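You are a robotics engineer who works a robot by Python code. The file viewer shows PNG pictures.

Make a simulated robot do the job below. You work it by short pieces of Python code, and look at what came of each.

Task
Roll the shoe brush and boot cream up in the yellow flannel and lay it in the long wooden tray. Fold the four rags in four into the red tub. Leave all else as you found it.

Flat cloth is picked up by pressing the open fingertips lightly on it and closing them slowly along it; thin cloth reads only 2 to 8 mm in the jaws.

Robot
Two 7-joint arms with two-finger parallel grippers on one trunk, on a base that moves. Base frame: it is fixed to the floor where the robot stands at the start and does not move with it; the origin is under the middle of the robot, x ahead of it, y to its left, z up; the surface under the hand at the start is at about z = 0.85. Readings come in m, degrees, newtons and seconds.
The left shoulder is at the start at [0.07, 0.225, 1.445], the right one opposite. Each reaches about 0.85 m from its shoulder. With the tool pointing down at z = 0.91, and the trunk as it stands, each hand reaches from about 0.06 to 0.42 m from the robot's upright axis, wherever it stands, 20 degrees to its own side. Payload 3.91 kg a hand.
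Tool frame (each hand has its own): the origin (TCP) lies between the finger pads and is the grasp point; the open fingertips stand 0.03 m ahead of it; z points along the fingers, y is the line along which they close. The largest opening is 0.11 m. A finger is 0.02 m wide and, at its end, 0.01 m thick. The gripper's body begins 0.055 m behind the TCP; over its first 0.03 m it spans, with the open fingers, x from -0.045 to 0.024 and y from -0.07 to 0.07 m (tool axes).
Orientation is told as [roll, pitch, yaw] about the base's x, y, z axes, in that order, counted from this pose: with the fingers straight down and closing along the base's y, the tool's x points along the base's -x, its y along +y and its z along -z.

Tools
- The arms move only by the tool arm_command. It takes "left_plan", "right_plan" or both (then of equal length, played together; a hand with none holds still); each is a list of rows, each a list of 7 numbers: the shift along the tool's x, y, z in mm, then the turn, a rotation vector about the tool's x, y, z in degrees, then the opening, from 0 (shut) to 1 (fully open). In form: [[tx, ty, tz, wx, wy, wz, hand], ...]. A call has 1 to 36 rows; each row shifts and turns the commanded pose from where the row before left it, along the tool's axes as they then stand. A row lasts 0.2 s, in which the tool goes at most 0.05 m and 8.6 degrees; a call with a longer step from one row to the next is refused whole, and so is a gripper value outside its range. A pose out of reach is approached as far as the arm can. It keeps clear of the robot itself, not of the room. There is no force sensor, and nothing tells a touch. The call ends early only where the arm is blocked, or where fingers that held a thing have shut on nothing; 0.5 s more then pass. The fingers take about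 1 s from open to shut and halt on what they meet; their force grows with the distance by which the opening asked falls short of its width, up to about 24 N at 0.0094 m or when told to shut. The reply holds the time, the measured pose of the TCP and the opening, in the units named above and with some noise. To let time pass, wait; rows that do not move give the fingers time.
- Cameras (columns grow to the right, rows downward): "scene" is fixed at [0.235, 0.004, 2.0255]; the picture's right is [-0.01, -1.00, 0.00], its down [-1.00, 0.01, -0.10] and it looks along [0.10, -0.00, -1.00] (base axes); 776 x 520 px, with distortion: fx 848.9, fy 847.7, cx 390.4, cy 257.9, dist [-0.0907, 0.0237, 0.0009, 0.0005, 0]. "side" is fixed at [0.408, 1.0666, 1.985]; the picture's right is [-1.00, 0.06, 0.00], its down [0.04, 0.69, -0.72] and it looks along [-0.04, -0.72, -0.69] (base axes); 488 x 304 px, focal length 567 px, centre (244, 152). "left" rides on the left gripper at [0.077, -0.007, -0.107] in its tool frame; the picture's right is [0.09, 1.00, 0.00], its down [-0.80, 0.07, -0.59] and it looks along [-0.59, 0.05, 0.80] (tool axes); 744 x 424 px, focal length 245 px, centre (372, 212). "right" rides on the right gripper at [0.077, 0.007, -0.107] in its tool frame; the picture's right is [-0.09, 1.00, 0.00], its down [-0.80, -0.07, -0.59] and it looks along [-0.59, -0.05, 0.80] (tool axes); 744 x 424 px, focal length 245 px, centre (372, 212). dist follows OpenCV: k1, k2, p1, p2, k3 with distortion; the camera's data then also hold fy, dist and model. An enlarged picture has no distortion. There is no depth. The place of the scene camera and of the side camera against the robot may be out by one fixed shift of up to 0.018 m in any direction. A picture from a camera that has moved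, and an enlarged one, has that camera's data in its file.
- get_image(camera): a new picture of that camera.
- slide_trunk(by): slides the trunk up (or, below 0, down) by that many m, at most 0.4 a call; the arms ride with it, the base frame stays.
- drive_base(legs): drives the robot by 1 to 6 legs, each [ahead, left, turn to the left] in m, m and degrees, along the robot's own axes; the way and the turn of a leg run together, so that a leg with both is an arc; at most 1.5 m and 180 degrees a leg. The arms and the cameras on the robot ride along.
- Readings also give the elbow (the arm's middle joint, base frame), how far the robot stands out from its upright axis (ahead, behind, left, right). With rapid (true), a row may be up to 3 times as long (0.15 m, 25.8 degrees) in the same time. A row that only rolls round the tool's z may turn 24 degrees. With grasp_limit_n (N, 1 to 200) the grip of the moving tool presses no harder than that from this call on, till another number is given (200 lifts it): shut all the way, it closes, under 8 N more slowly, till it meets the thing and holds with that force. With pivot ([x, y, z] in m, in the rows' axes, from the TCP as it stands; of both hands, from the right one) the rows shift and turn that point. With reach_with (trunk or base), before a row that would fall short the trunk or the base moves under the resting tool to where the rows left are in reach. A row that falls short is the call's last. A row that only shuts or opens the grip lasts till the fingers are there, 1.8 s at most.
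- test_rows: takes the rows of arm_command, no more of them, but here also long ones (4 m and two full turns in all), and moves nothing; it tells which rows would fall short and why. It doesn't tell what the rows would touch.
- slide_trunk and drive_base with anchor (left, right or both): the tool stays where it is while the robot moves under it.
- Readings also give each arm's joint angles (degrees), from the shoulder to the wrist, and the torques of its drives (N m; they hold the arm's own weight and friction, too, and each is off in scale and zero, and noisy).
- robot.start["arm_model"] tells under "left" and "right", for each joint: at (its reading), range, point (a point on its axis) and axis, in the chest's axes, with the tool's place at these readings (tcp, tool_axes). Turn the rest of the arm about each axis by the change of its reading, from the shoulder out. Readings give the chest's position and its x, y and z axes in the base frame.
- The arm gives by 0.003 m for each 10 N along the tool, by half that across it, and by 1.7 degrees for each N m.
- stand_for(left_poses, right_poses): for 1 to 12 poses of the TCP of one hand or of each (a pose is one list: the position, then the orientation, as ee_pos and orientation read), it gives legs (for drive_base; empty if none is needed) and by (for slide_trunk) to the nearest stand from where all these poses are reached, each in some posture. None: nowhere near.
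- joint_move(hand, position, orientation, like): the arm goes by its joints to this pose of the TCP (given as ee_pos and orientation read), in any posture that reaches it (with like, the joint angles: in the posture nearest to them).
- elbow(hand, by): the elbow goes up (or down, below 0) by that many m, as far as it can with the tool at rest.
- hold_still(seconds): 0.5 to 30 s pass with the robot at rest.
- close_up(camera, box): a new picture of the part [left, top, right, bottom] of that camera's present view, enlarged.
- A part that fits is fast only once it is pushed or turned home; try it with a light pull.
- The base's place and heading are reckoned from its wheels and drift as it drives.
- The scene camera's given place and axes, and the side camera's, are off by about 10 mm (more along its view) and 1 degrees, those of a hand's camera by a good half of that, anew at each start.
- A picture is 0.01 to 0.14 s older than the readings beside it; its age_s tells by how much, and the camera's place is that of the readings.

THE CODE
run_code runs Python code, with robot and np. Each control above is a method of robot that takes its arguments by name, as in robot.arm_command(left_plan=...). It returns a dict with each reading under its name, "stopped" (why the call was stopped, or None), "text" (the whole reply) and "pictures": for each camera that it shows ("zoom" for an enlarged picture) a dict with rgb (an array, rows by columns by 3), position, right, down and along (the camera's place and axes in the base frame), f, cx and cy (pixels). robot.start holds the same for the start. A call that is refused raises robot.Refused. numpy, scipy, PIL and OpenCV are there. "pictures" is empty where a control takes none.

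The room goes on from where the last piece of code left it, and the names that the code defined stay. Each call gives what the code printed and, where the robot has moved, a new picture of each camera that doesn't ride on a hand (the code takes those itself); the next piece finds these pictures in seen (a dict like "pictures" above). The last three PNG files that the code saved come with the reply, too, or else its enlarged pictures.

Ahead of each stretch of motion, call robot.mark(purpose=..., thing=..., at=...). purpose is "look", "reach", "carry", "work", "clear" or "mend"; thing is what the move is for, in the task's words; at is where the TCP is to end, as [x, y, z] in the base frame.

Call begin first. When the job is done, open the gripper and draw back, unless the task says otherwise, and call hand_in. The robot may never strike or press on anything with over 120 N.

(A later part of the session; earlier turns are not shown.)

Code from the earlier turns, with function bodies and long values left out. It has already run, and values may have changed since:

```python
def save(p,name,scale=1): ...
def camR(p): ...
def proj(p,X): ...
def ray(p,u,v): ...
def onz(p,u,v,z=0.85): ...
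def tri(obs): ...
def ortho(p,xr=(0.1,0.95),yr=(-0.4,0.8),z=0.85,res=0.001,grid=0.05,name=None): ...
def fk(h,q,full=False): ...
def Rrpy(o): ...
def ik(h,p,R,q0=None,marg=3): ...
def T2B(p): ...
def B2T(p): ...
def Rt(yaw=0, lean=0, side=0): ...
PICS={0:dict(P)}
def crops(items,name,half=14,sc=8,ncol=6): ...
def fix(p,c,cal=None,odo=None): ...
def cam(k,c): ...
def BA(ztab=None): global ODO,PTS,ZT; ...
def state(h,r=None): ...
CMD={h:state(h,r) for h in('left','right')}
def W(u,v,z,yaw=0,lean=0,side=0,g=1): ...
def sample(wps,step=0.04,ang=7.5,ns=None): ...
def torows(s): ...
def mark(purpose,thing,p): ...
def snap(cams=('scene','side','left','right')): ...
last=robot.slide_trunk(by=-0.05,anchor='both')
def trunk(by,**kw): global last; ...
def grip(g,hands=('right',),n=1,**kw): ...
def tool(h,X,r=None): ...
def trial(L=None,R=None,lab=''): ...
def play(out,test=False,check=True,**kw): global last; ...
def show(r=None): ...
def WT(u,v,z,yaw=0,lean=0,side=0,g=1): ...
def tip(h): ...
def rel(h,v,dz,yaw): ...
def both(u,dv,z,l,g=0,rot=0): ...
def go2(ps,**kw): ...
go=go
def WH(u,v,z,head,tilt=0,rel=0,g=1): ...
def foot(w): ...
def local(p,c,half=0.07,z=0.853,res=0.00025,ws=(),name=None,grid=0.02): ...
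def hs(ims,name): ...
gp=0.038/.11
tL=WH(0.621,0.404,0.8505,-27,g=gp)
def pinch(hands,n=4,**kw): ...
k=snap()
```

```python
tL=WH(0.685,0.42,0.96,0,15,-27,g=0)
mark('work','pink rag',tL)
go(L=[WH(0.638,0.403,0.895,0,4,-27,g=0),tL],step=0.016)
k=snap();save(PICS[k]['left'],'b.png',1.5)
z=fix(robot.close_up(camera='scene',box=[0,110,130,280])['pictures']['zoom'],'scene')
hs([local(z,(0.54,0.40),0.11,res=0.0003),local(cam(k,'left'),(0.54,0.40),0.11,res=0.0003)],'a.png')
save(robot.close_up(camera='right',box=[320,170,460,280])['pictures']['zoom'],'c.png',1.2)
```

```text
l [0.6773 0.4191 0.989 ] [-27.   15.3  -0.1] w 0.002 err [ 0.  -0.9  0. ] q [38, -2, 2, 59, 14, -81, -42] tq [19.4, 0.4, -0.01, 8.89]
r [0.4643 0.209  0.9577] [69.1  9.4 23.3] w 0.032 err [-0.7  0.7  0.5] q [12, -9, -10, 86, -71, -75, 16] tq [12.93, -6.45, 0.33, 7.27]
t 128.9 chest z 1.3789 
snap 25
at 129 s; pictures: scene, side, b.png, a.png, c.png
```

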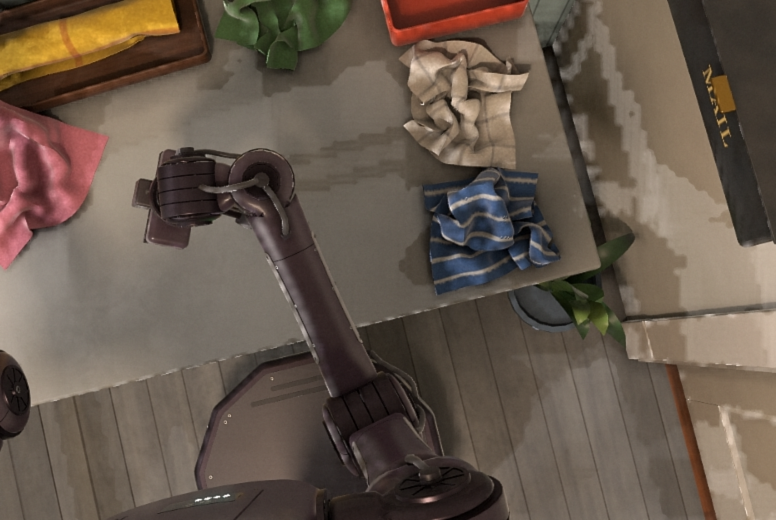

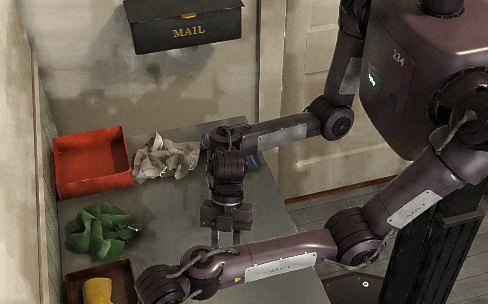

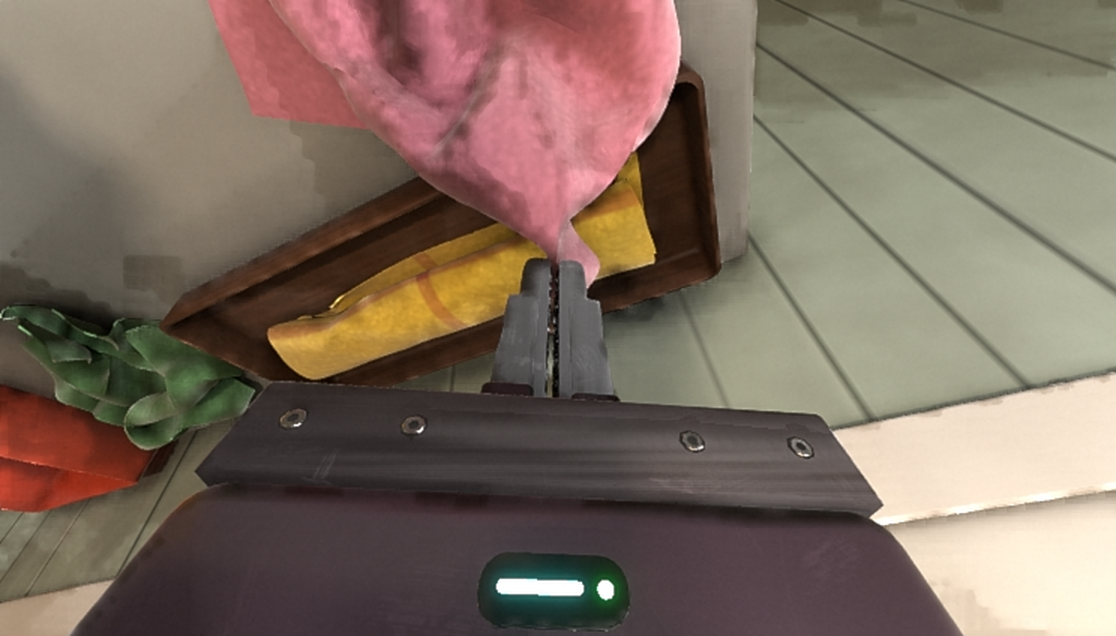

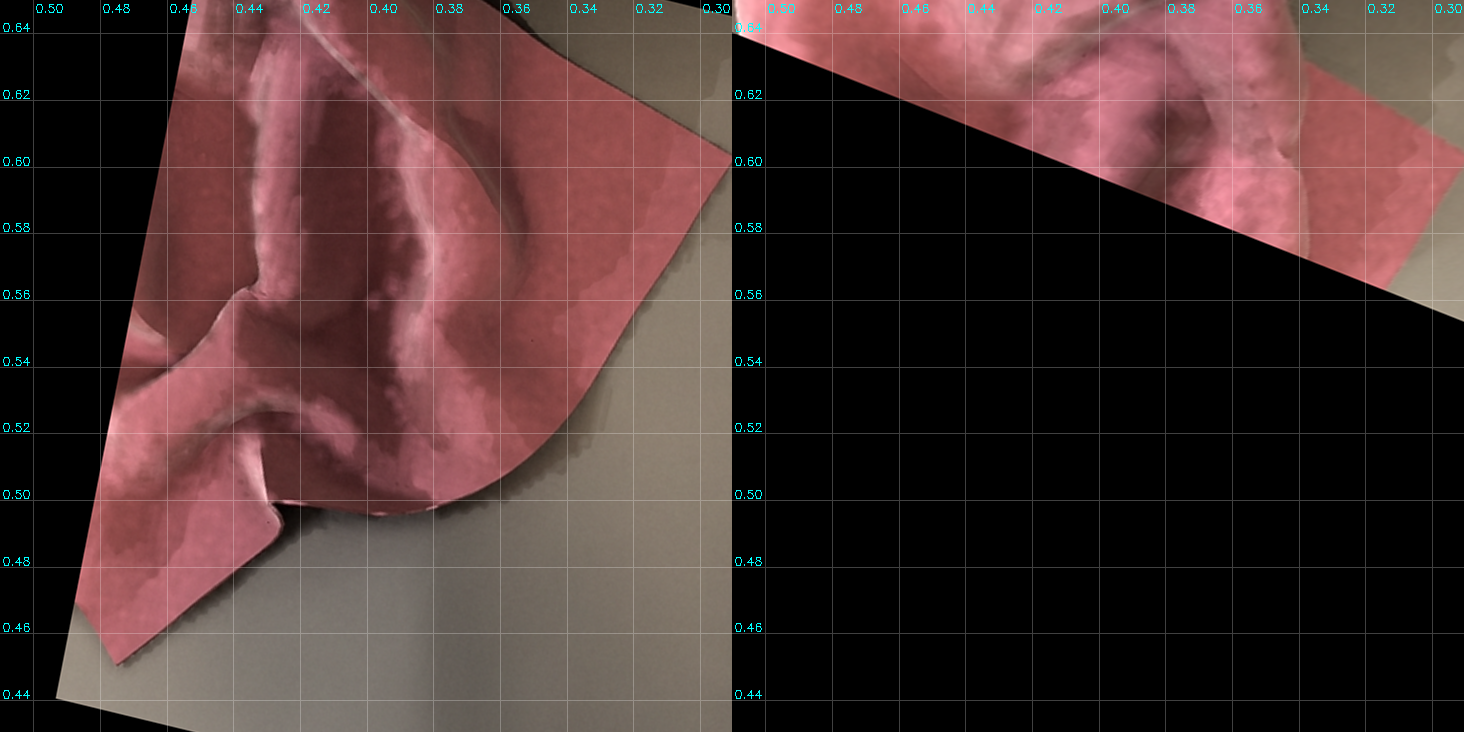

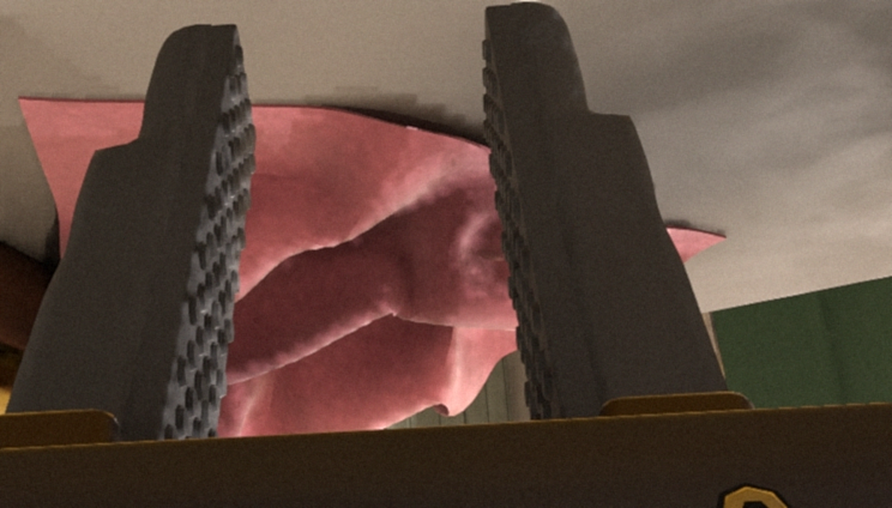

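```python
print('room corner',onz(cam(1,'left'),865/1.5,222/1.5,0),'left wall',onz(cam(1,'left'),985/1.5,5/1.5,0))
print('rack foot',onz(cam(6,'right'),1412/2,510/2,0),onz(cam(14,'right'),1058/1.5,412/1.5,0))
tR=WH(0.594,0.323,0.8495,103,g=gp)
for vb in (0.25,0.29,0.32):
  for cz in (1.28,1.33,1.38):
    o=[]
    for h,w in (('right',tR),('left',WT(0.685,0.42,0.96,-27,15,-25))):
        q,e=ik(h,w[:3]-[-0.002,vb,cz],Rt(*w[3:6]));o.append((round(e),q.round().astype(int).tolist()))
    print(vb,cz,o)
```

```text
room corner [0.82577284 1.41703712 0.        ] left wall [0.30624461 1.39398075 0.        ]
rack foot [-1.38621477  1.32855547  0.        ] [-1.38936057  1.31414054  0.        ]
0.25 1.28 [(2, [57, -20, -20, 22, -37, -79, -39]), (0, [46, -13, 28, 64, -13, -94, -26])]
0.25 1.33 [(8, [54, -20, -23, 20, -25, -72, -49]), (0, [44, -11, 29, 58, -19, -87, -22])]
0.25 1.38 [(20, [51, -20, -25, 16, -18, -64, -56]), (0, [42, -8, 29, 51, -19, -80, -23])]
0.29 1.28 [(0, [46, -17, -16, 41, -26, -89, -54]), (0, [44, -15, 24, 64, -12, -93, -22])]
0.29 1.33 [(0, [48, -17, -19, 29, -19, -79, -59]), (0, [42, -13, 25, 59, -15, -86, -21])]
0.29 1.38 [(5, [54, -20, -18, 11, -9, -66, -69]), (0, [41, -11, 24, 52, -18, -78, -20])]
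0.32 1.28 [(0, [43, -14, -14, 46, -29, -91, -54]), (0, [44, -17, 21, 64, -12, -91, -20])]
0.32 1.33 [(0, [44, -13, -18, 37, -24, -82, -57]), (0, [42, -15, 21, 59, -14, -84, -19])]
0.32 1.38 [(0, [50, -16, -19, 19, -13, -70, -67]), (0, [41, -11, 21, 51, -21, -76, -13])]
at 129 s; pictures: none, as the robot has not moved
```

```python
def drive(legs,**kw):
    global last
    old={h:state(h) for h in CMD}
    last=robot.drive_base(legs=legs,**kw)
    for h in CMD:
        if kw.get('anchor') not in (h,'both'): CMD[h][:6]+=(state(h)-old[h])[:6]
    show();print('base',B2T(last['robot x, y, heading'][:2]+[0]).round(3),last['robot x, y, heading'][2],[l for l in last['text'].split('\n') if 'row' in l or 'bump' in l])
mark('reach','pink rag',tR)
drive([[0,0.15,0]],anchor='left')
go(L=[WT(0.685,0.422,0.962,-27,15,-15,g=0),WT(0.685,0.422,0.962,-27,15,-25,g=0)],R=[WH(0.545,0.30,0.93,88,12,g=gp),WH(0.592,0.32,0.89,103,g=gp)],step=0.03)
k=snap();save(PICS[k]['right'],'b.png',1.5)
hs([local(cam(k,'right'),tR,ws=[tR]),local(cam(25,'scene'),tR,ws=[tR])],'a.png')
```

```text
l [0.6762 0.4183 0.9887] [-26.9  15.3  -0. ] w 0.002 err [-1.1 -1.7 -0.3] q [42, -12, -12, 51, 24, -78, -34] tq [19.12, -4.22, -0.32, 9.23]
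r [0.4652 0.3577 0.9577] [69.2  9.4 23.3] w 0.032 err [-0.7  0.7  0.5] q [14, -5, -14, 86, -74, -71, 22] tq [13.2, -5.91, 0.86, 7.13]
t 133.1 chest z 1.3789 
base [-0.002  0.333  0.   ] 12.5 []
l [0.6762 0.432  0.9878] [-27.1  15.3 -25.1] w 0.002 err [-1.  -2.2 -0.5] q [40, -8, 16, 52, -38, -74, 6] tq [18.95, -2.02, -1.46, 8.62]
r [0.5935 0.3215 0.9195] [103.1   0.   -0.2] w 0.039 err [ 1.5  1.5 -0.5] q [64, -13, -44, 10, -60, -51, -17] tq [23.56, -2.85, 1.98, 5.65]
t 138.3 chest z 1.378 
snap 26
at 139 s; pictures: scene, side, b.png, a.png
```

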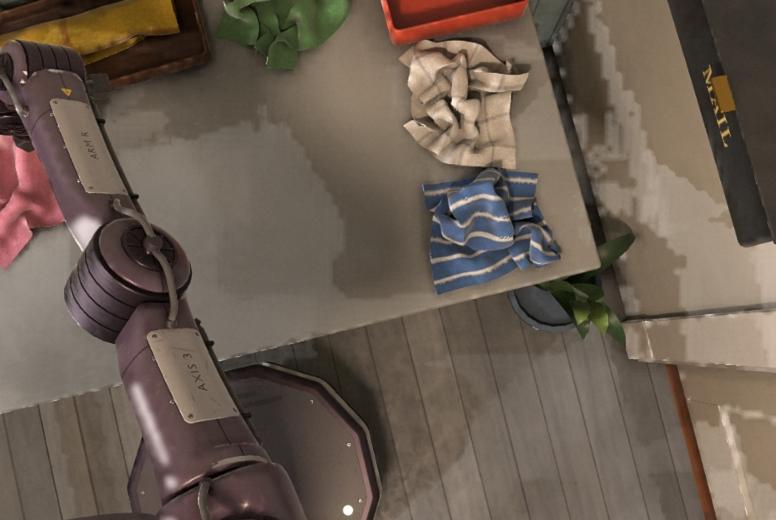

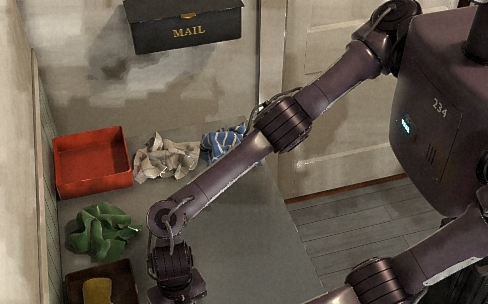

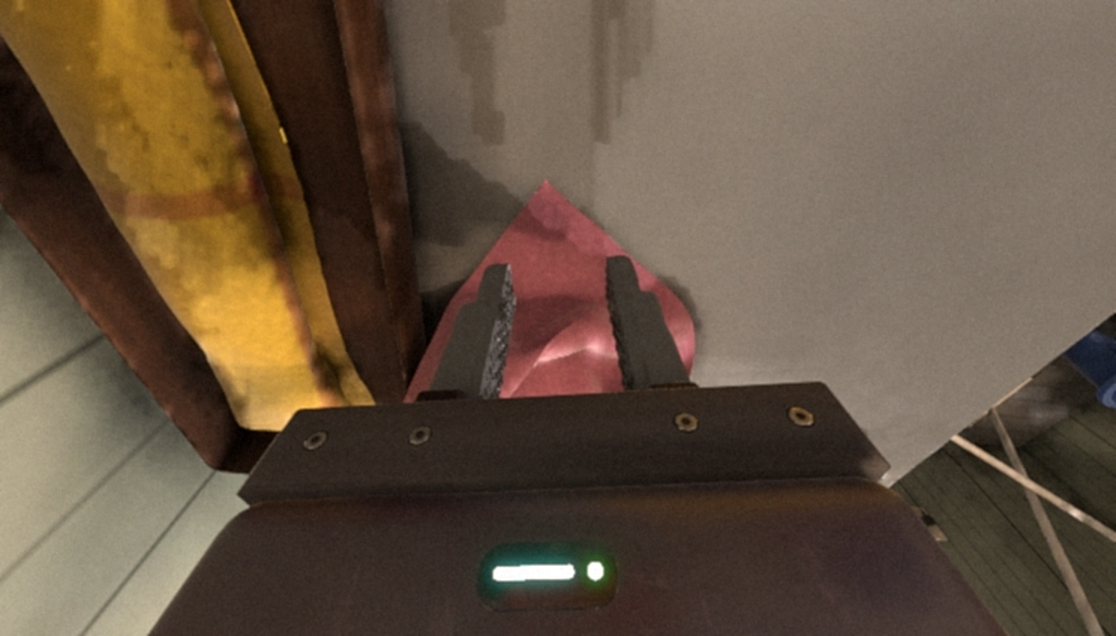

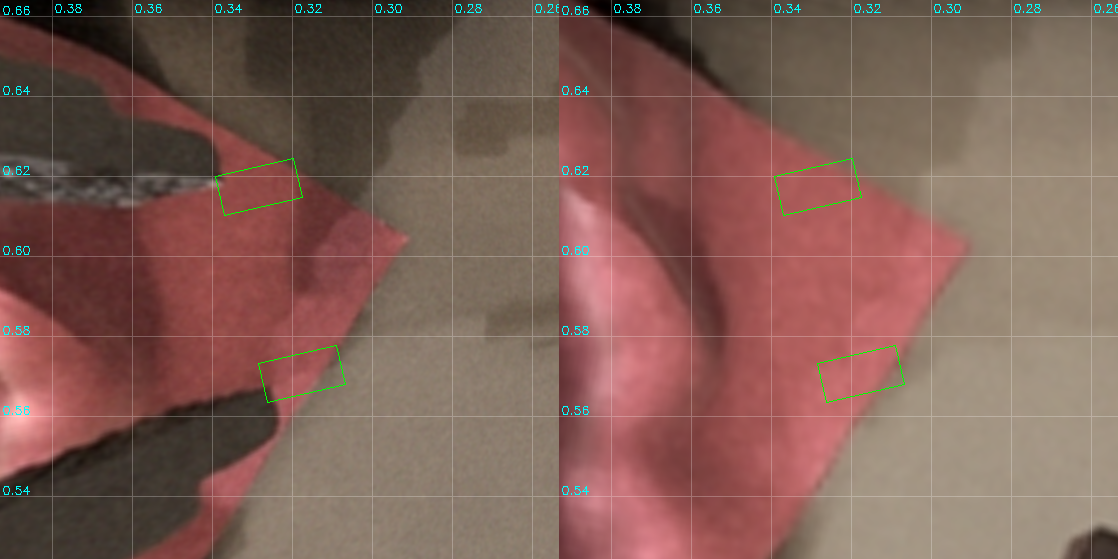

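```python
trunk(-0.032,anchor='left')
tR=WH(0.5955,0.3235,0.8498,103,g=gp)
go(R=[tR],step=0.0045)
```

```text
l [0.676  0.432  0.9883] [-27.1  15.2 -25.2] w 0.002 err [-1.2 -2.3  0. ] q [41, -10, 19, 56, -41, -79, 8] tq [18.95, -1.29, -2.05, 8.03]
r [0.5942 0.3222 0.8883] [103.    0.1  -0.1] w 0.039 err [ 2.2  2.2 -0.5] q [64, -13, -43, 10, -60, -52, -18] tq [22.9, -4.09, 2.29, 5.19]
t 139.7 chest z 1.3468 
l [0.6758 0.4321 0.9878] [-27.1  15.3 -25.1] w 0.002 err [-1.4 -2.1 -0.5] q [41, -10, 18, 56, -41, -79, 8] tq [19.13, -2.28, -1.6, 8.73]
r [0.5978 0.3252 0.8817] [103.1   0.   -0.2] w 0.0378 err [2.3 1.7 1.9] q [62, -13, -35, 10, -52, -58, -27] tq [19.51, -3.84, 1.56, 4.83]
t 141.0 chest z 1.3465
at 141 s; pictures: scene, side
```

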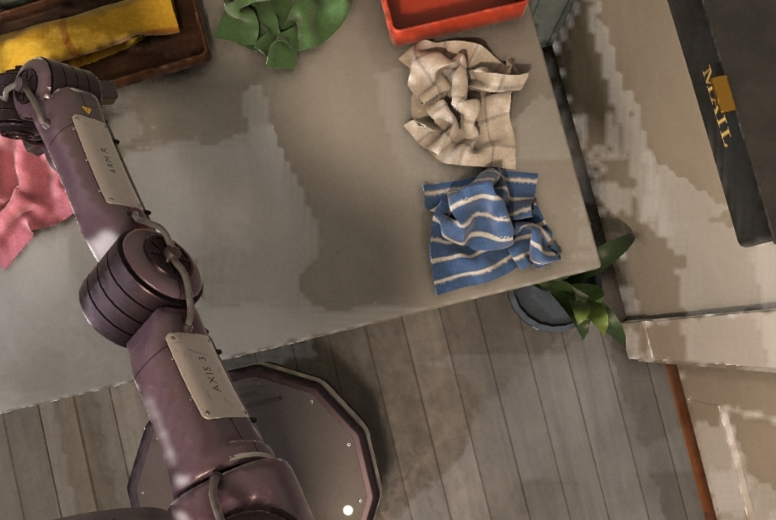

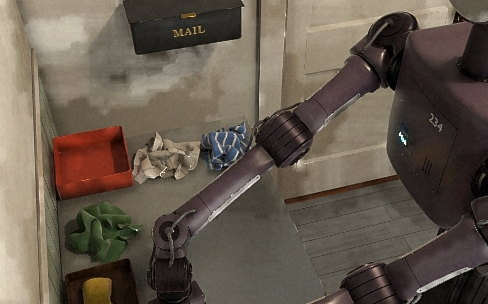

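```python
pinch(['right'])
k=snap();save(robot.close_up(camera='right',box=[220,40,540,280])['pictures']['zoom'],'b.png',1.5)
```

```text
l [0.6757 0.4321 0.9879] [-27.1  15.3 -25.1] w 0.002 err [-1.5 -2.1 -0.4] q [41, -10, 19, 56, -41, -79, 8] tq [19.28, -1.65, -1.78, 8.4]
r [0.5977 0.3262 0.8817] [103.4   0.1  -0.3] w 0.0027 err [2.2 2.7 1.9] q [62, -13, -35, 9, -52, -58, -28] tq [19.63, -2.69, 1.6, 4.53]
t 147.6 chest z 1.3465 
snap 27
at 148 s; pictures: scene, side, b.png
```

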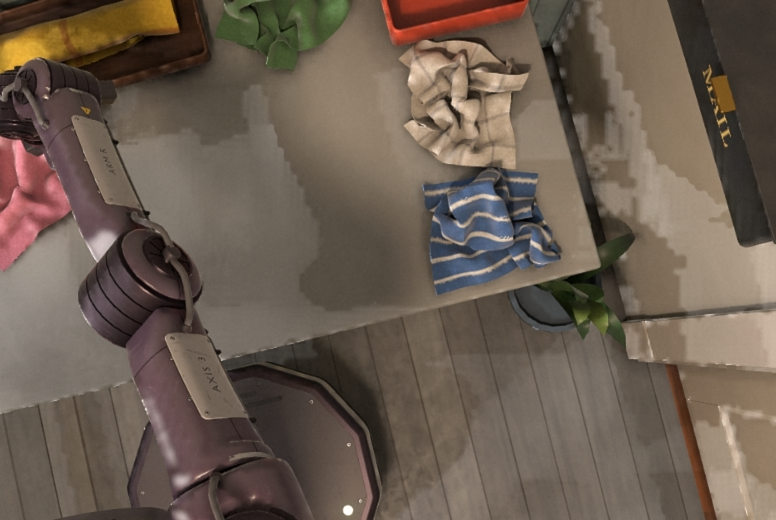

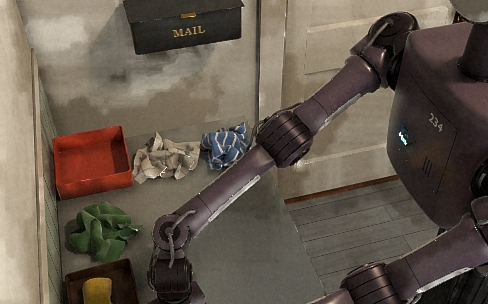

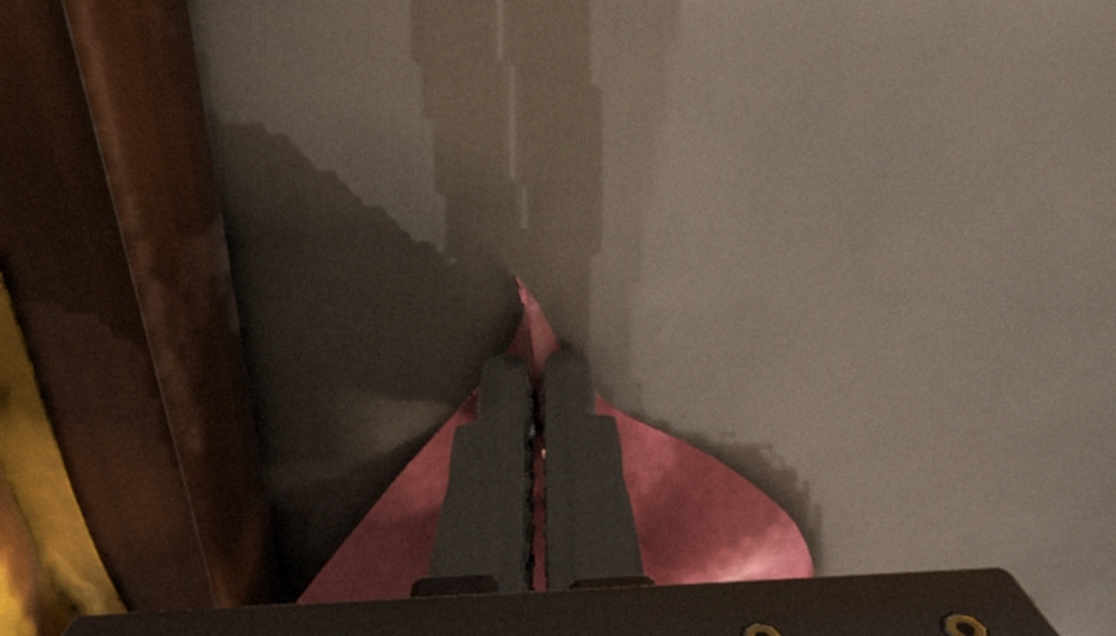

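```python
tL=WT(0.585,0.505,1.05,10,30,0,g=0);tR=WT(0.585,0.315,1.05,120,30,0,g=0)
mark('carry','pink rag',tR+[0,-0.31,0.07,0,0,0,0])
go(L=[WT(0.672,0.44,0.975,-22,17,-22,g=0),WT(0.63,0.485,1.02,-5,24,-10,g=0),tL],R=[WT(0.585,0.31,0.895,105,5,0,g=0),WT(0.575,0.305,0.985,112,20,0,g=0),tR],step=0.025)
trunk(0.065)
k=snap();save(PICS[k]['right'],'a.png',1.5);save(PICS[k]['left'],'b.png',1.5)
```

```text
l [0.5671 0.5017 1.0762] [10.1 30.4 -0.2] w 0.0023 err [-2.9 -3.3  0.2] q [16, -1, -2, 108, -29, -94, 41] tq [13.27, -0.01, 1.77, 7.63]
r [0.5686 0.3166 1.0755] [120.7  30.1   0.5] w 0.0027 err [-1.4  1.6 -0.5] q [32, -9, -16, 87, -78, -98, -26] tq [18.5, -4.05, 2.37, 6.81]
t 149.9 chest z 1.3462 
l [0.5674 0.5016 1.1401] [10.2 30.3 -0.2] w 0.0023 err [-2.6 -3.4 -1.1] q [16, -1, -2, 108, -30, -94, 41] tq [13.29, -0.2, 1.93, 8.34]
r [0.5697 0.3163 1.1407] [120.5  30.1   0.4] w 0.0027 err [-0.3  1.3 -0.5] q [32, -9, -17, 87, -77, -97, -27] tq [17.94, -4.01, 2.58, 7.16]
t 151.3 chest z 1.4114 
snap 28
at 152 s; pictures: scene, side, a.png, b.png
```

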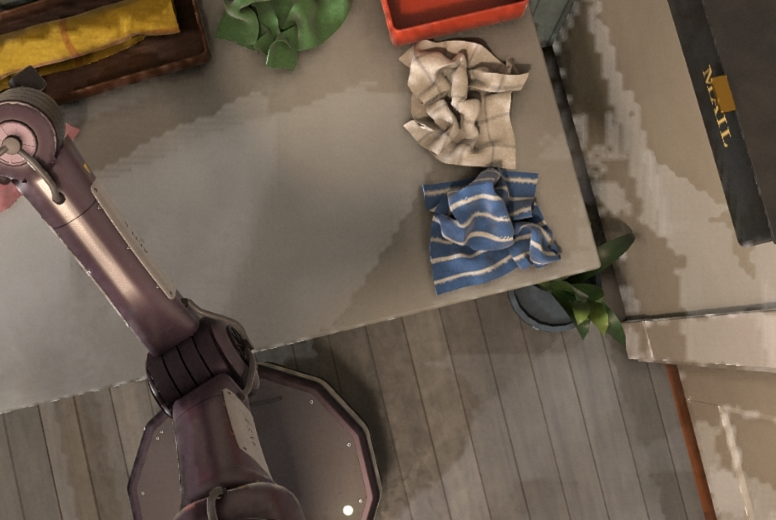

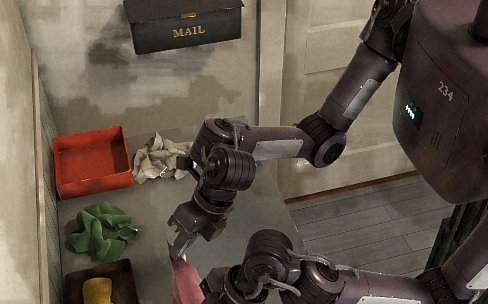

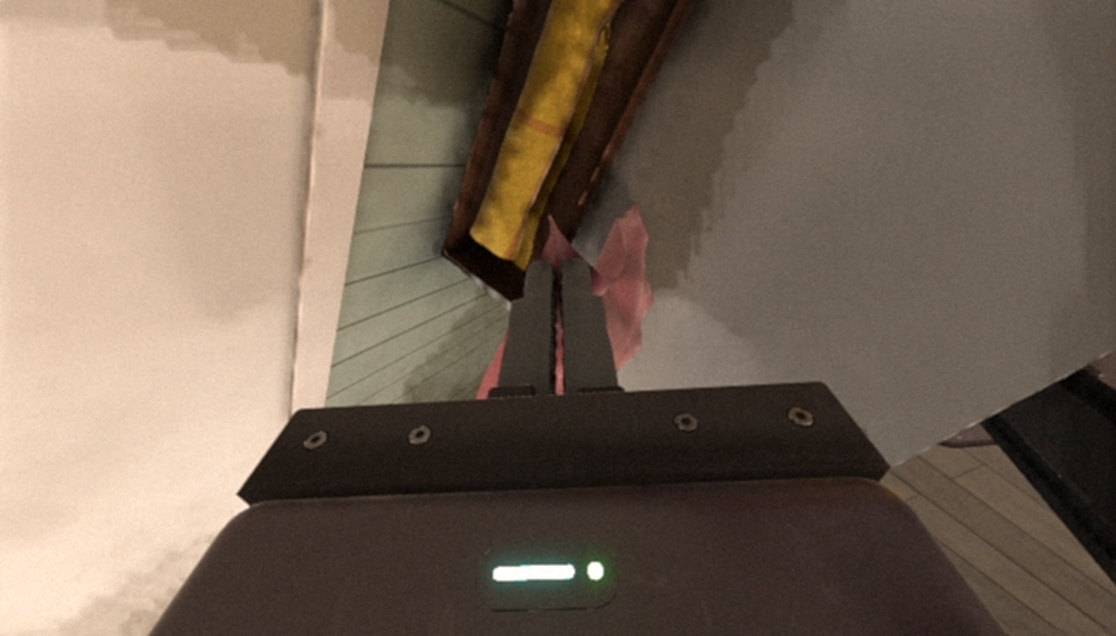

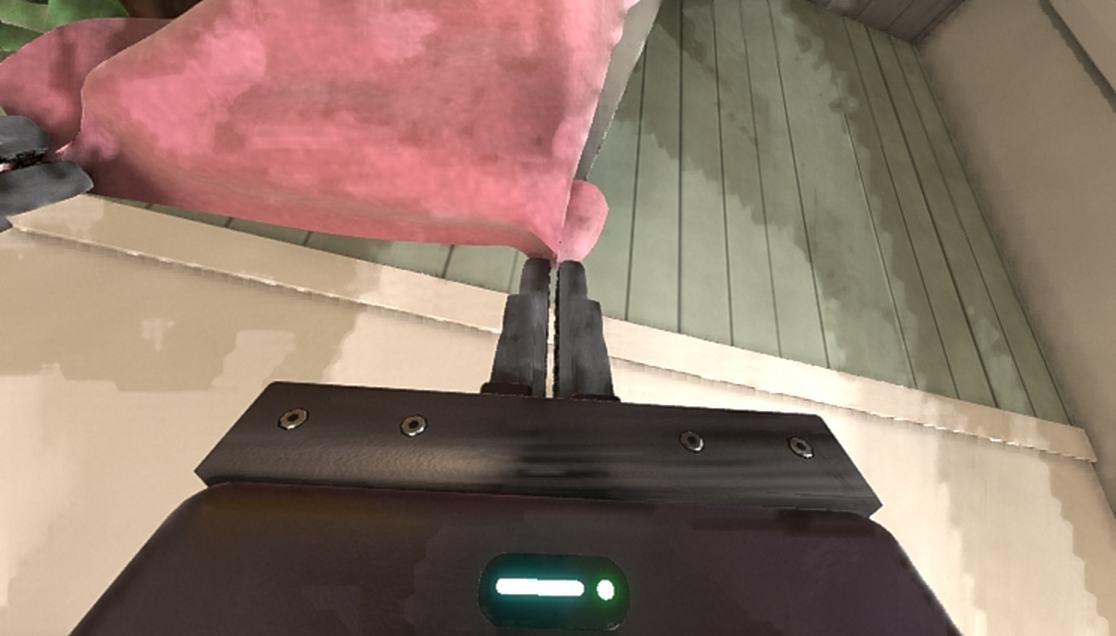

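```python
def resync():
    for h in CMD: CMD[h][:6]=state(h)[:6]
drive([[0,-0.30,0]]);resync()
k=snap();save(PICS[k]['right'],'a.png',1.5);save(PICS[k]['left'],'b.png',1.5)
save(robot.close_up(camera='side',box=[110,130,290,290])['pictures']['zoom'],'c.png',2)
```

```text
l [0.5664 0.1991 1.1407] [10.6 30.4  0. ] w 0.0023 err [-2.6 -3.4 -1.1] q [16, -1, -2, 108, -30, -94, 41] tq [13.16, 1.02, 1.64, 7.91]
r [0.5694 0.0139 1.1412] [121.   30.    0.7] w 0.0027 err [-0.3  1.3 -0.5] q [32, -9, -16, 88, -77, -98, -27] tq [17.92, -3.31, 2.33, 6.75]
t 157.1 chest z 1.4114 
base [-0.009  0.026  0.   ] 12.8 []
snap 29
at 158 s; pictures: scene, side, a.png, b.png, c.png
```

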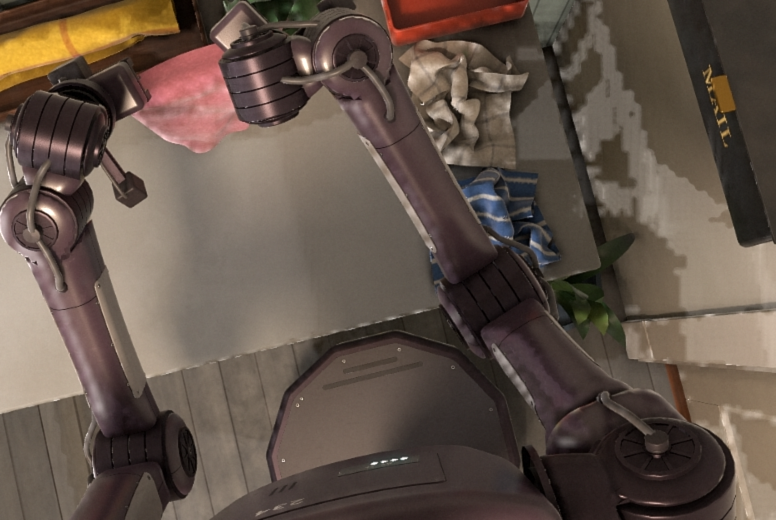

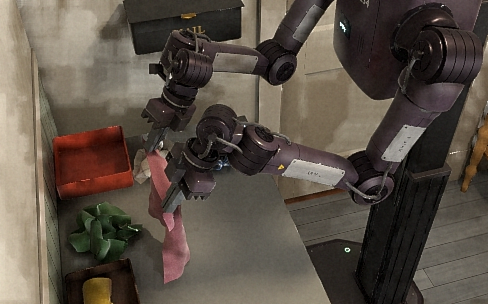

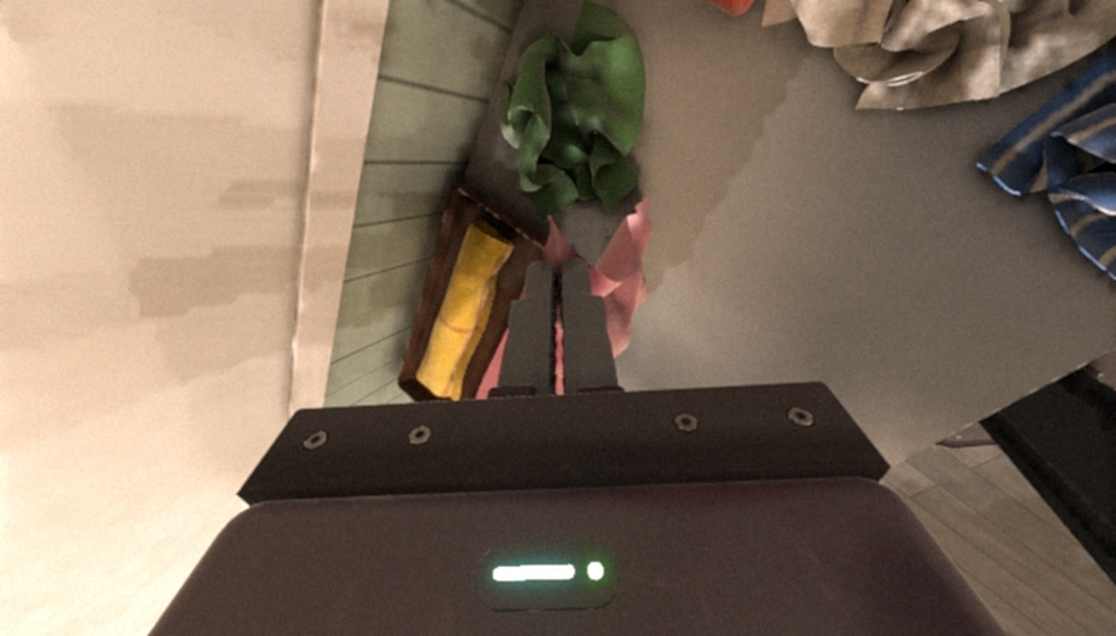

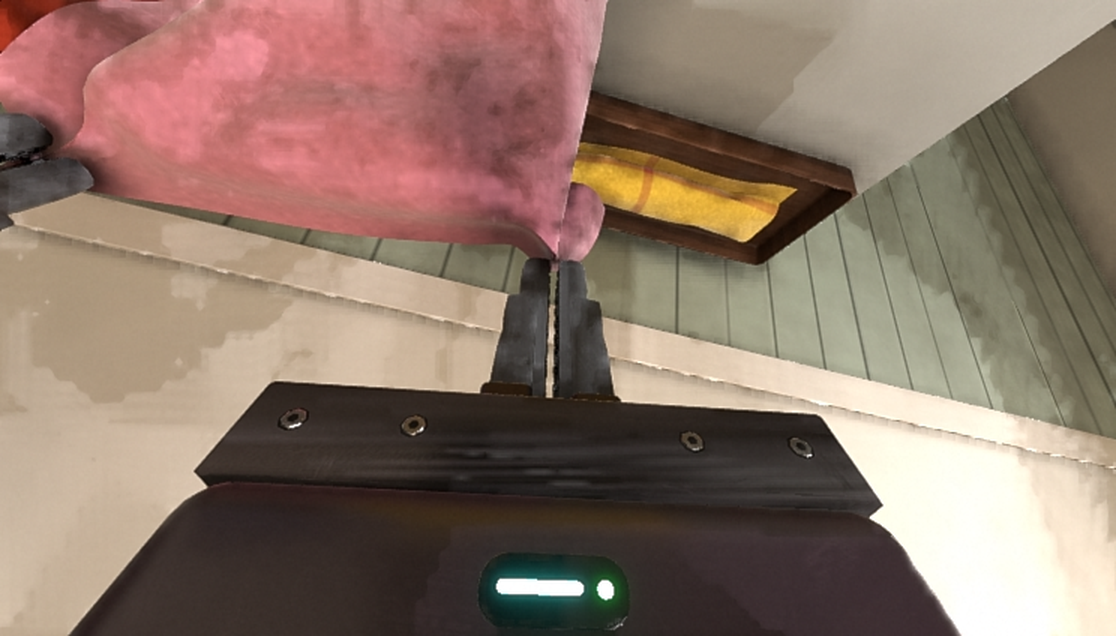

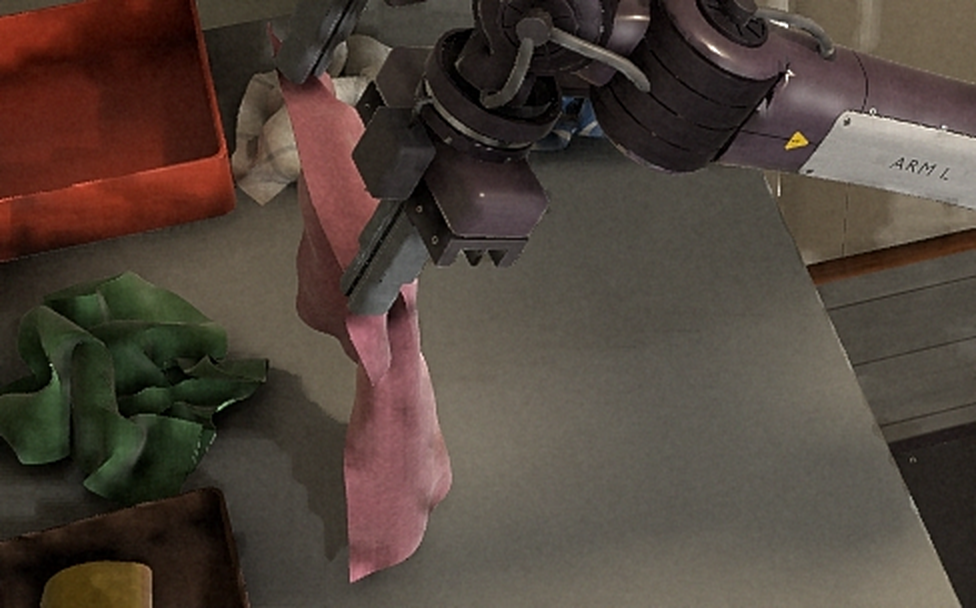

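```python
zs=fix(robot.close_up(camera='side',box=[110,130,290,290])['pictures']['zoom'],'side')
print('BL',tri([(zs,350/2,582/2),(cam(k,'scene'),131,115)]))
print('BR?',tri([(cam(k,'right'),645/1.5,198/1.5),(zs,300/2,318/2)]))
print(tip('left'),tip('right'))
vl,vr=0.20,0.012
pth=[(0.565,1.085,30),(0.50,1.03,28),(0.425,0.96,20),(0.36,0.905,10)]
Lw=[WT(u,vl,z,15,l,g=0) for u,z,l in pth];Rw=[WT(u,vr,z,115,l,g=0) for u,z,l in pth]
mark('work','pink rag',Rw[-1])
go(L=Lw,R=Rw,step=0.02)
k=snap();save(PICS[k]['right'],'a.png',1.5);save(PICS[k]['left'],'b.png',1.5)
def wide(c='scene',cen=(0.46,0.1),half=0.2,z=0.854,res=0.0005,name='c.png',ws=()):
    q=proj(cam(max(PICS),c) if c in PICS[max(PICS)] else cam(0,c),[[cen[0]+a*half,cen[1]+b*half,z] for a in(-1,1) for b in(-1,1)])
    H,Wd=PICS[0][c]['rgb'].shape[:2]
    box=[int(max(0,q[:,0].min())),int(max(0,q[:,1].min())),int(min(Wd,q[:,0].max())),int(min(H,q[:,1].max()))]
    p=fix(robot.close_up(camera=c,box=box)['pictures']['zoom'],c)
    return local(p,cen,half,z,res,ws=ws,name=name)
hs([wide(name=None),wide('side',name=None)],'c.png')
```

```text
BL (array([0.60753958, 0.23579524, 0.91416764]), [0.0028, 0.0028])
BR? (array([0.60747223, 0.01098279, 0.89456872]), [0.0027, 0.0027])
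[0.58154149 0.19908371 1.11481444] [0.58444162 0.01421537 1.11522927]
l [0.3544 0.1991 0.9359] [15.3 10.1 -0.4] w 0.0023 err [-0.4 -0.9  1.4] q [-21, 8, -7, 115, -25, -82, 51] tq [4.57, 1.37, 2.15, 8.22]
r [0.3541 0.0134 0.9364] [115.3  10.3   0.2] w 0.0027 err [-0.7  1.4  1.9] q [4, 8, -35, 98, -67, -87, -12] tq [8.66, -2.72, 3.23, 6.62]
t 165.1 chest z 1.4111 
snap 30
at 165 s; pictures: scene, side, a.png, b.png, c.png
```

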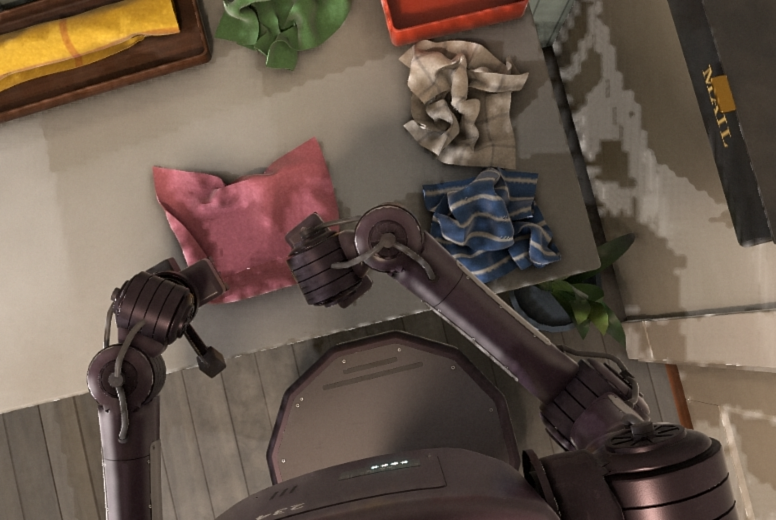

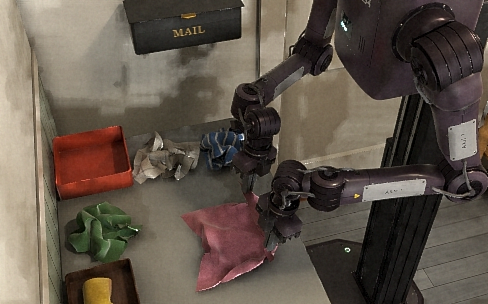

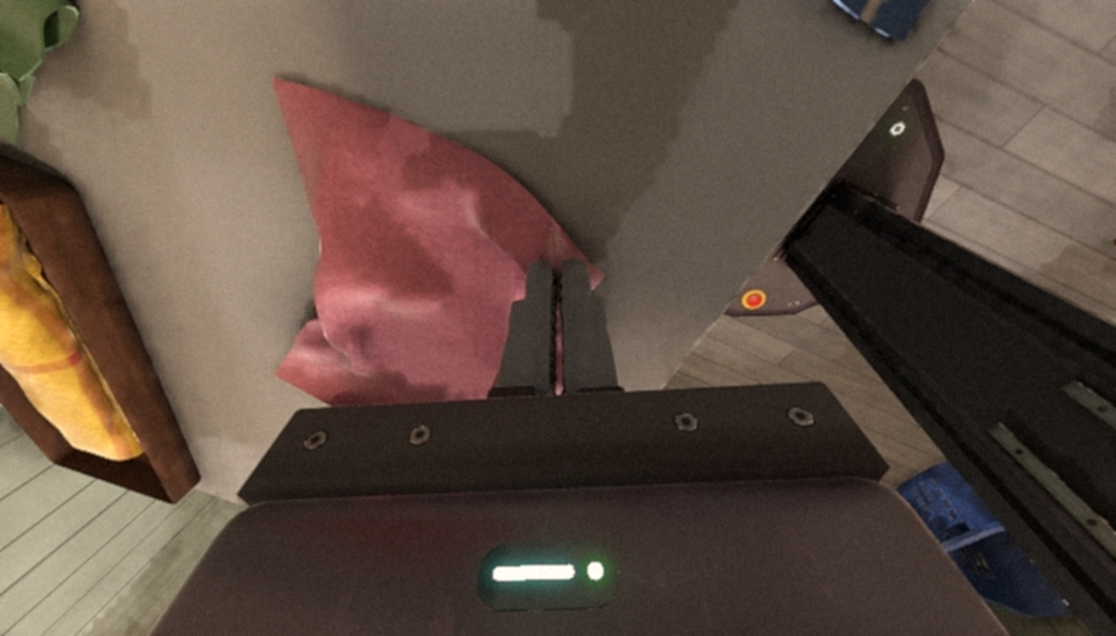

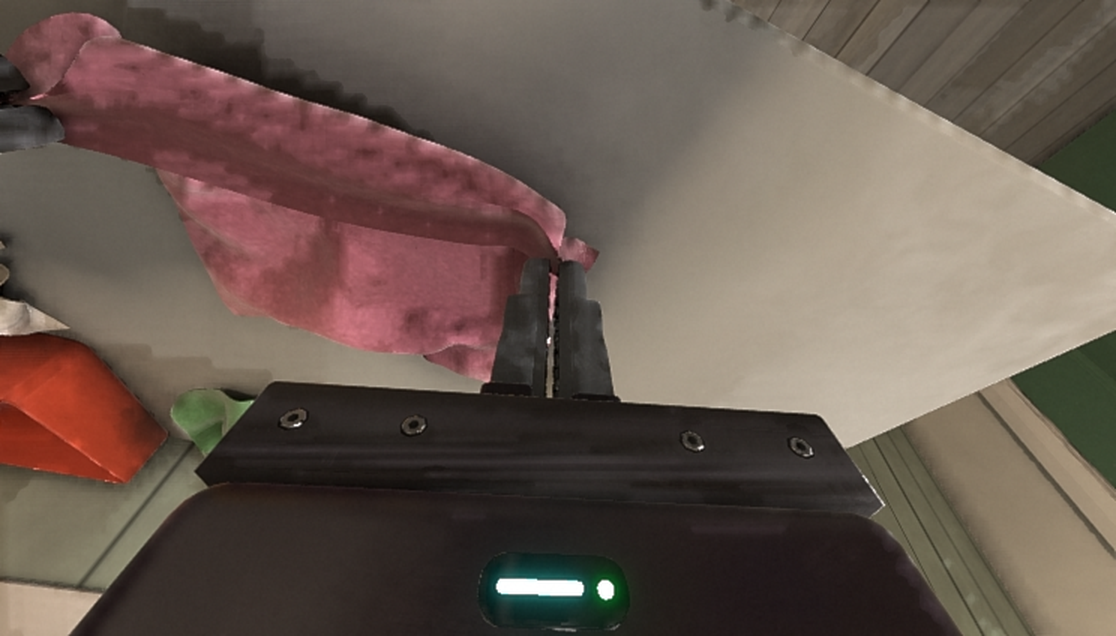

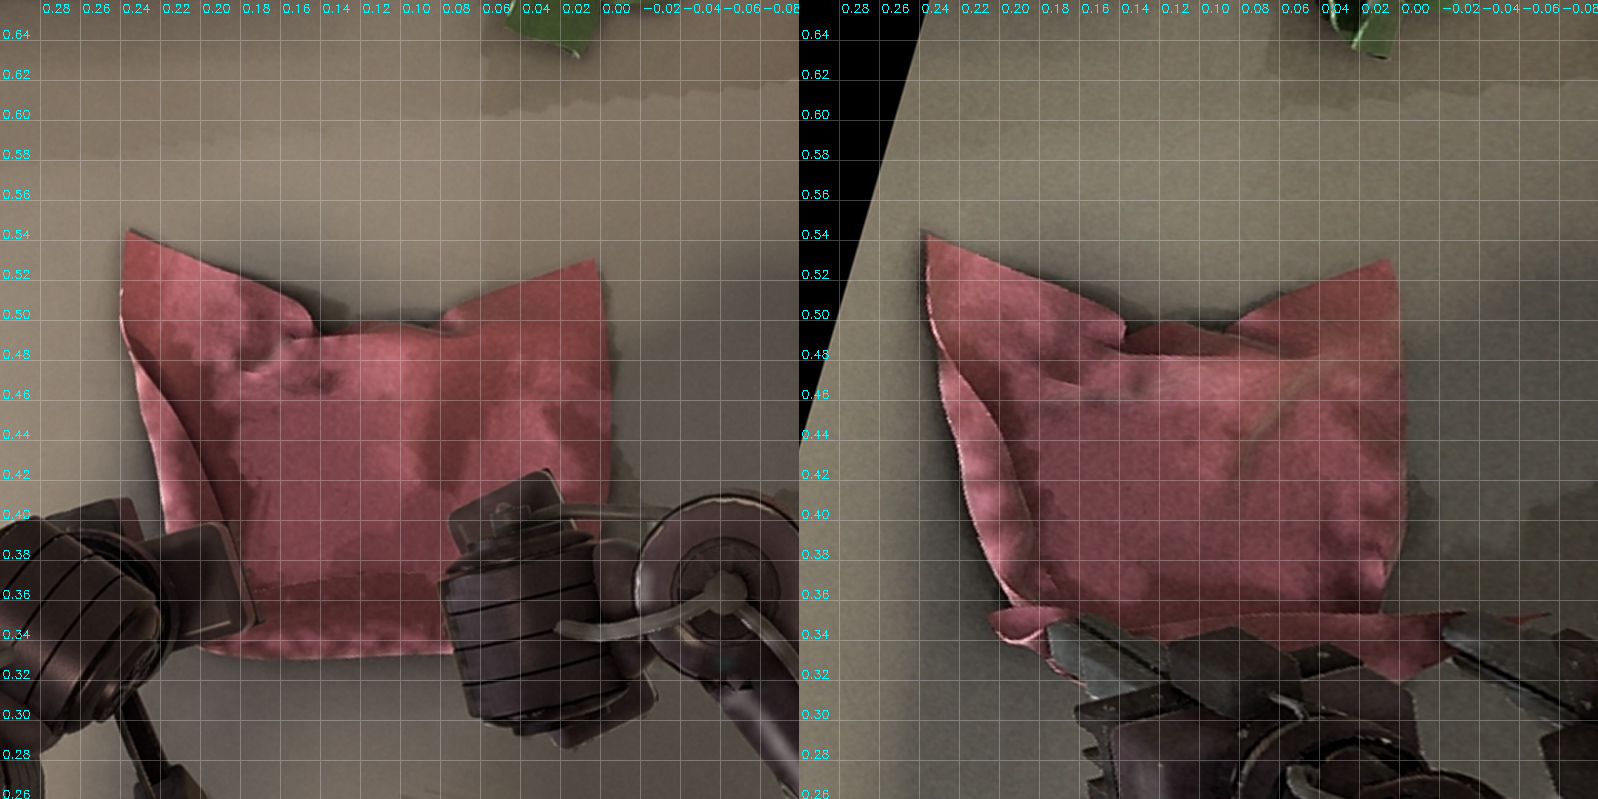

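```python
pth=[(0.325,0.925,8),(0.275,0.935,5)]
Lw=[WT(u,vl+0.002,z,25,l,g=0) for u,z,l in pth];Rw=[WT(u,vr-0.002,z,115,l,g=0) for u,z,l in pth]
go(L=Lw,R=Rw,step=0.02)
k=snap()
hs([wide(name=None,cen=(0.42,0.1)),wide('side',name=None,cen=(0.42,0.1))],'c.png')
```

```text
l [0.2724 0.2001 0.9665] [25.3  5.3 -0.4] w 0.0023 err [ 0.  -1.9  1.6] q [-36, 6, -6, 129, -21, -88, 56] tq [0.37, 0.53, 2.19, 8.67]
r [0.2722 0.0102 0.9655] [115.2   5.2   0.4] w 0.0027 err [-0.2  0.2  0.6] q [-16, 0, -28, 113, -65, -100, -24] tq [3.06, -3.95, 1.13, 6.93]
t 166.7 chest z 1.4112 
snap 31
at 167 s; pictures: scene, side, c.png
```

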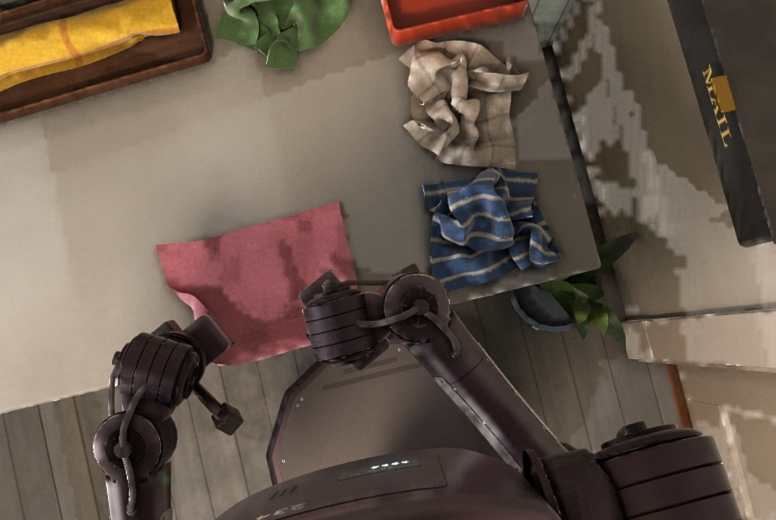

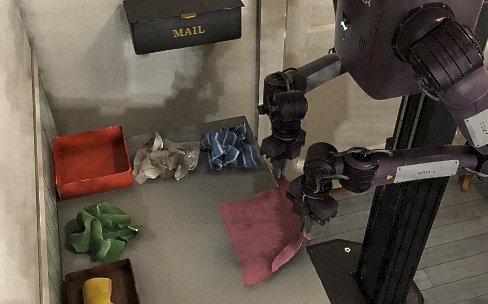

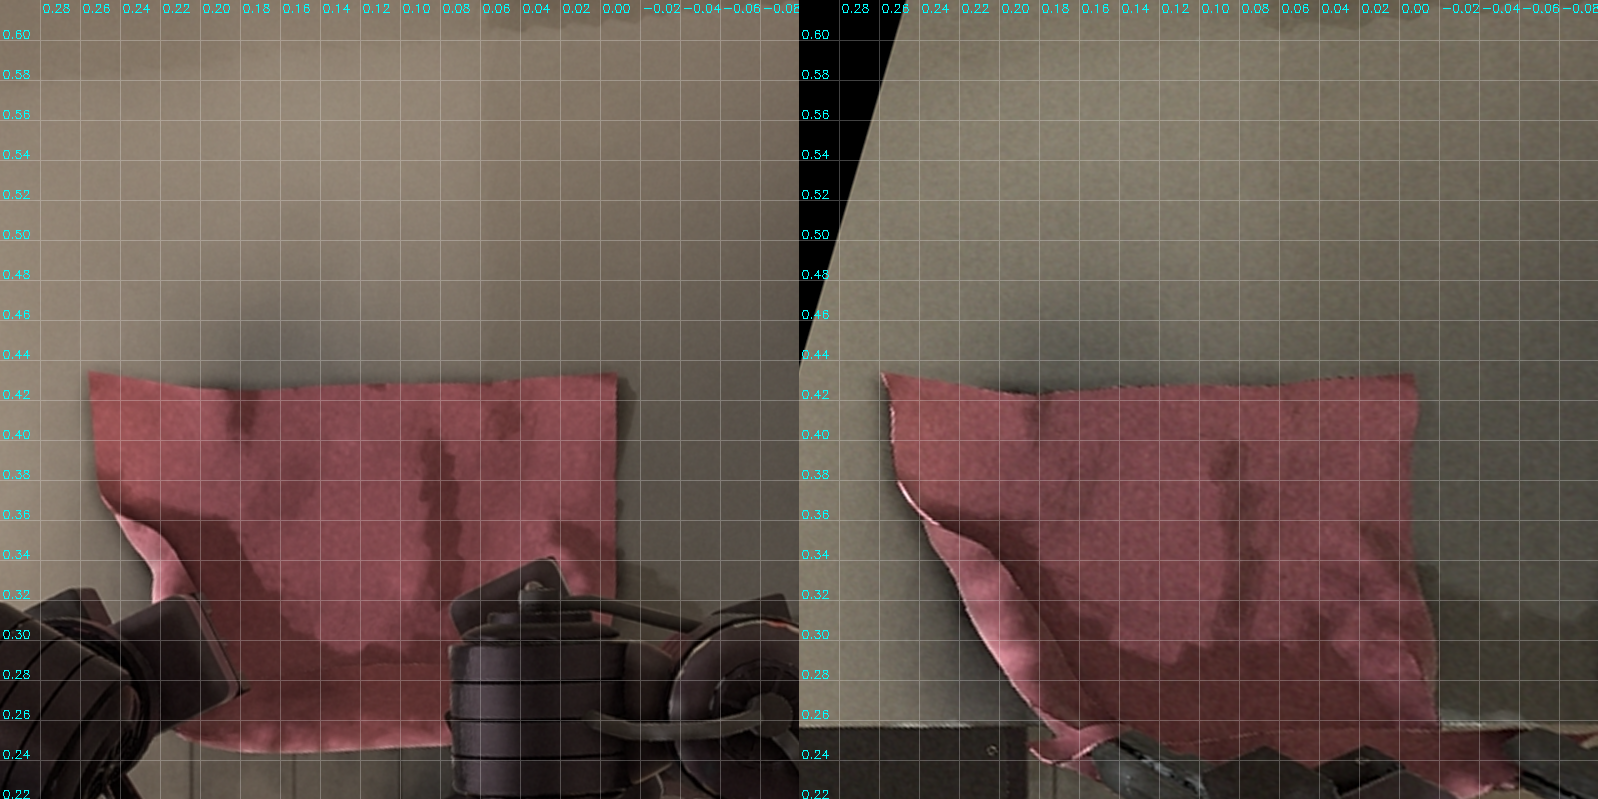

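```python
pth=[(0.315,0.95,8,0.6),(0.37,0.925,8,1),(0.405,0.888,4,1),(0.416,0.866,0,1)]
Lw=[WT(u,0.202+0.018*f,z,25+20*f,l,g=0) for u,z,l,f in pth];Rw=[WT(u,0.01+0.018*f,z,115+15*f,l,g=0) for u,z,l,f in pth]
mark('work','pink rag',Rw[-1])
go(L=Lw,R=Rw,step=0.016)
k=snap();save(PICS[k]['right'],'a.png',1.5);save(PICS[k]['left'],'b.png',1.5)
hs([wide(name=None,cen=(0.42,0.1)),wide('side',name=None,cen=(0.42,0.1))],'c.png')
```

```text
l [0.4149 0.2203 0.8965] [45.1  0.  -0.4] w 0.0016 err [-1.1  0.3  0.5] q [-5, 0, -2, 95, -15, -89, 62] tq [8.3, 0.91, 0.75, 8.4]
r [0.4149 0.0281 0.8963] [130.1   0.1   0.1] w 0.0023 err [-1.1  0.1  0.3] q [15, -2, -28, 73, -63, -84, -40] tq [13.04, -5.33, 2.27, 6.74]
t 170.0 chest z 1.4109 
snap 32
at 170 s; pictures: scene, side, a.png, b.png, c.png
```

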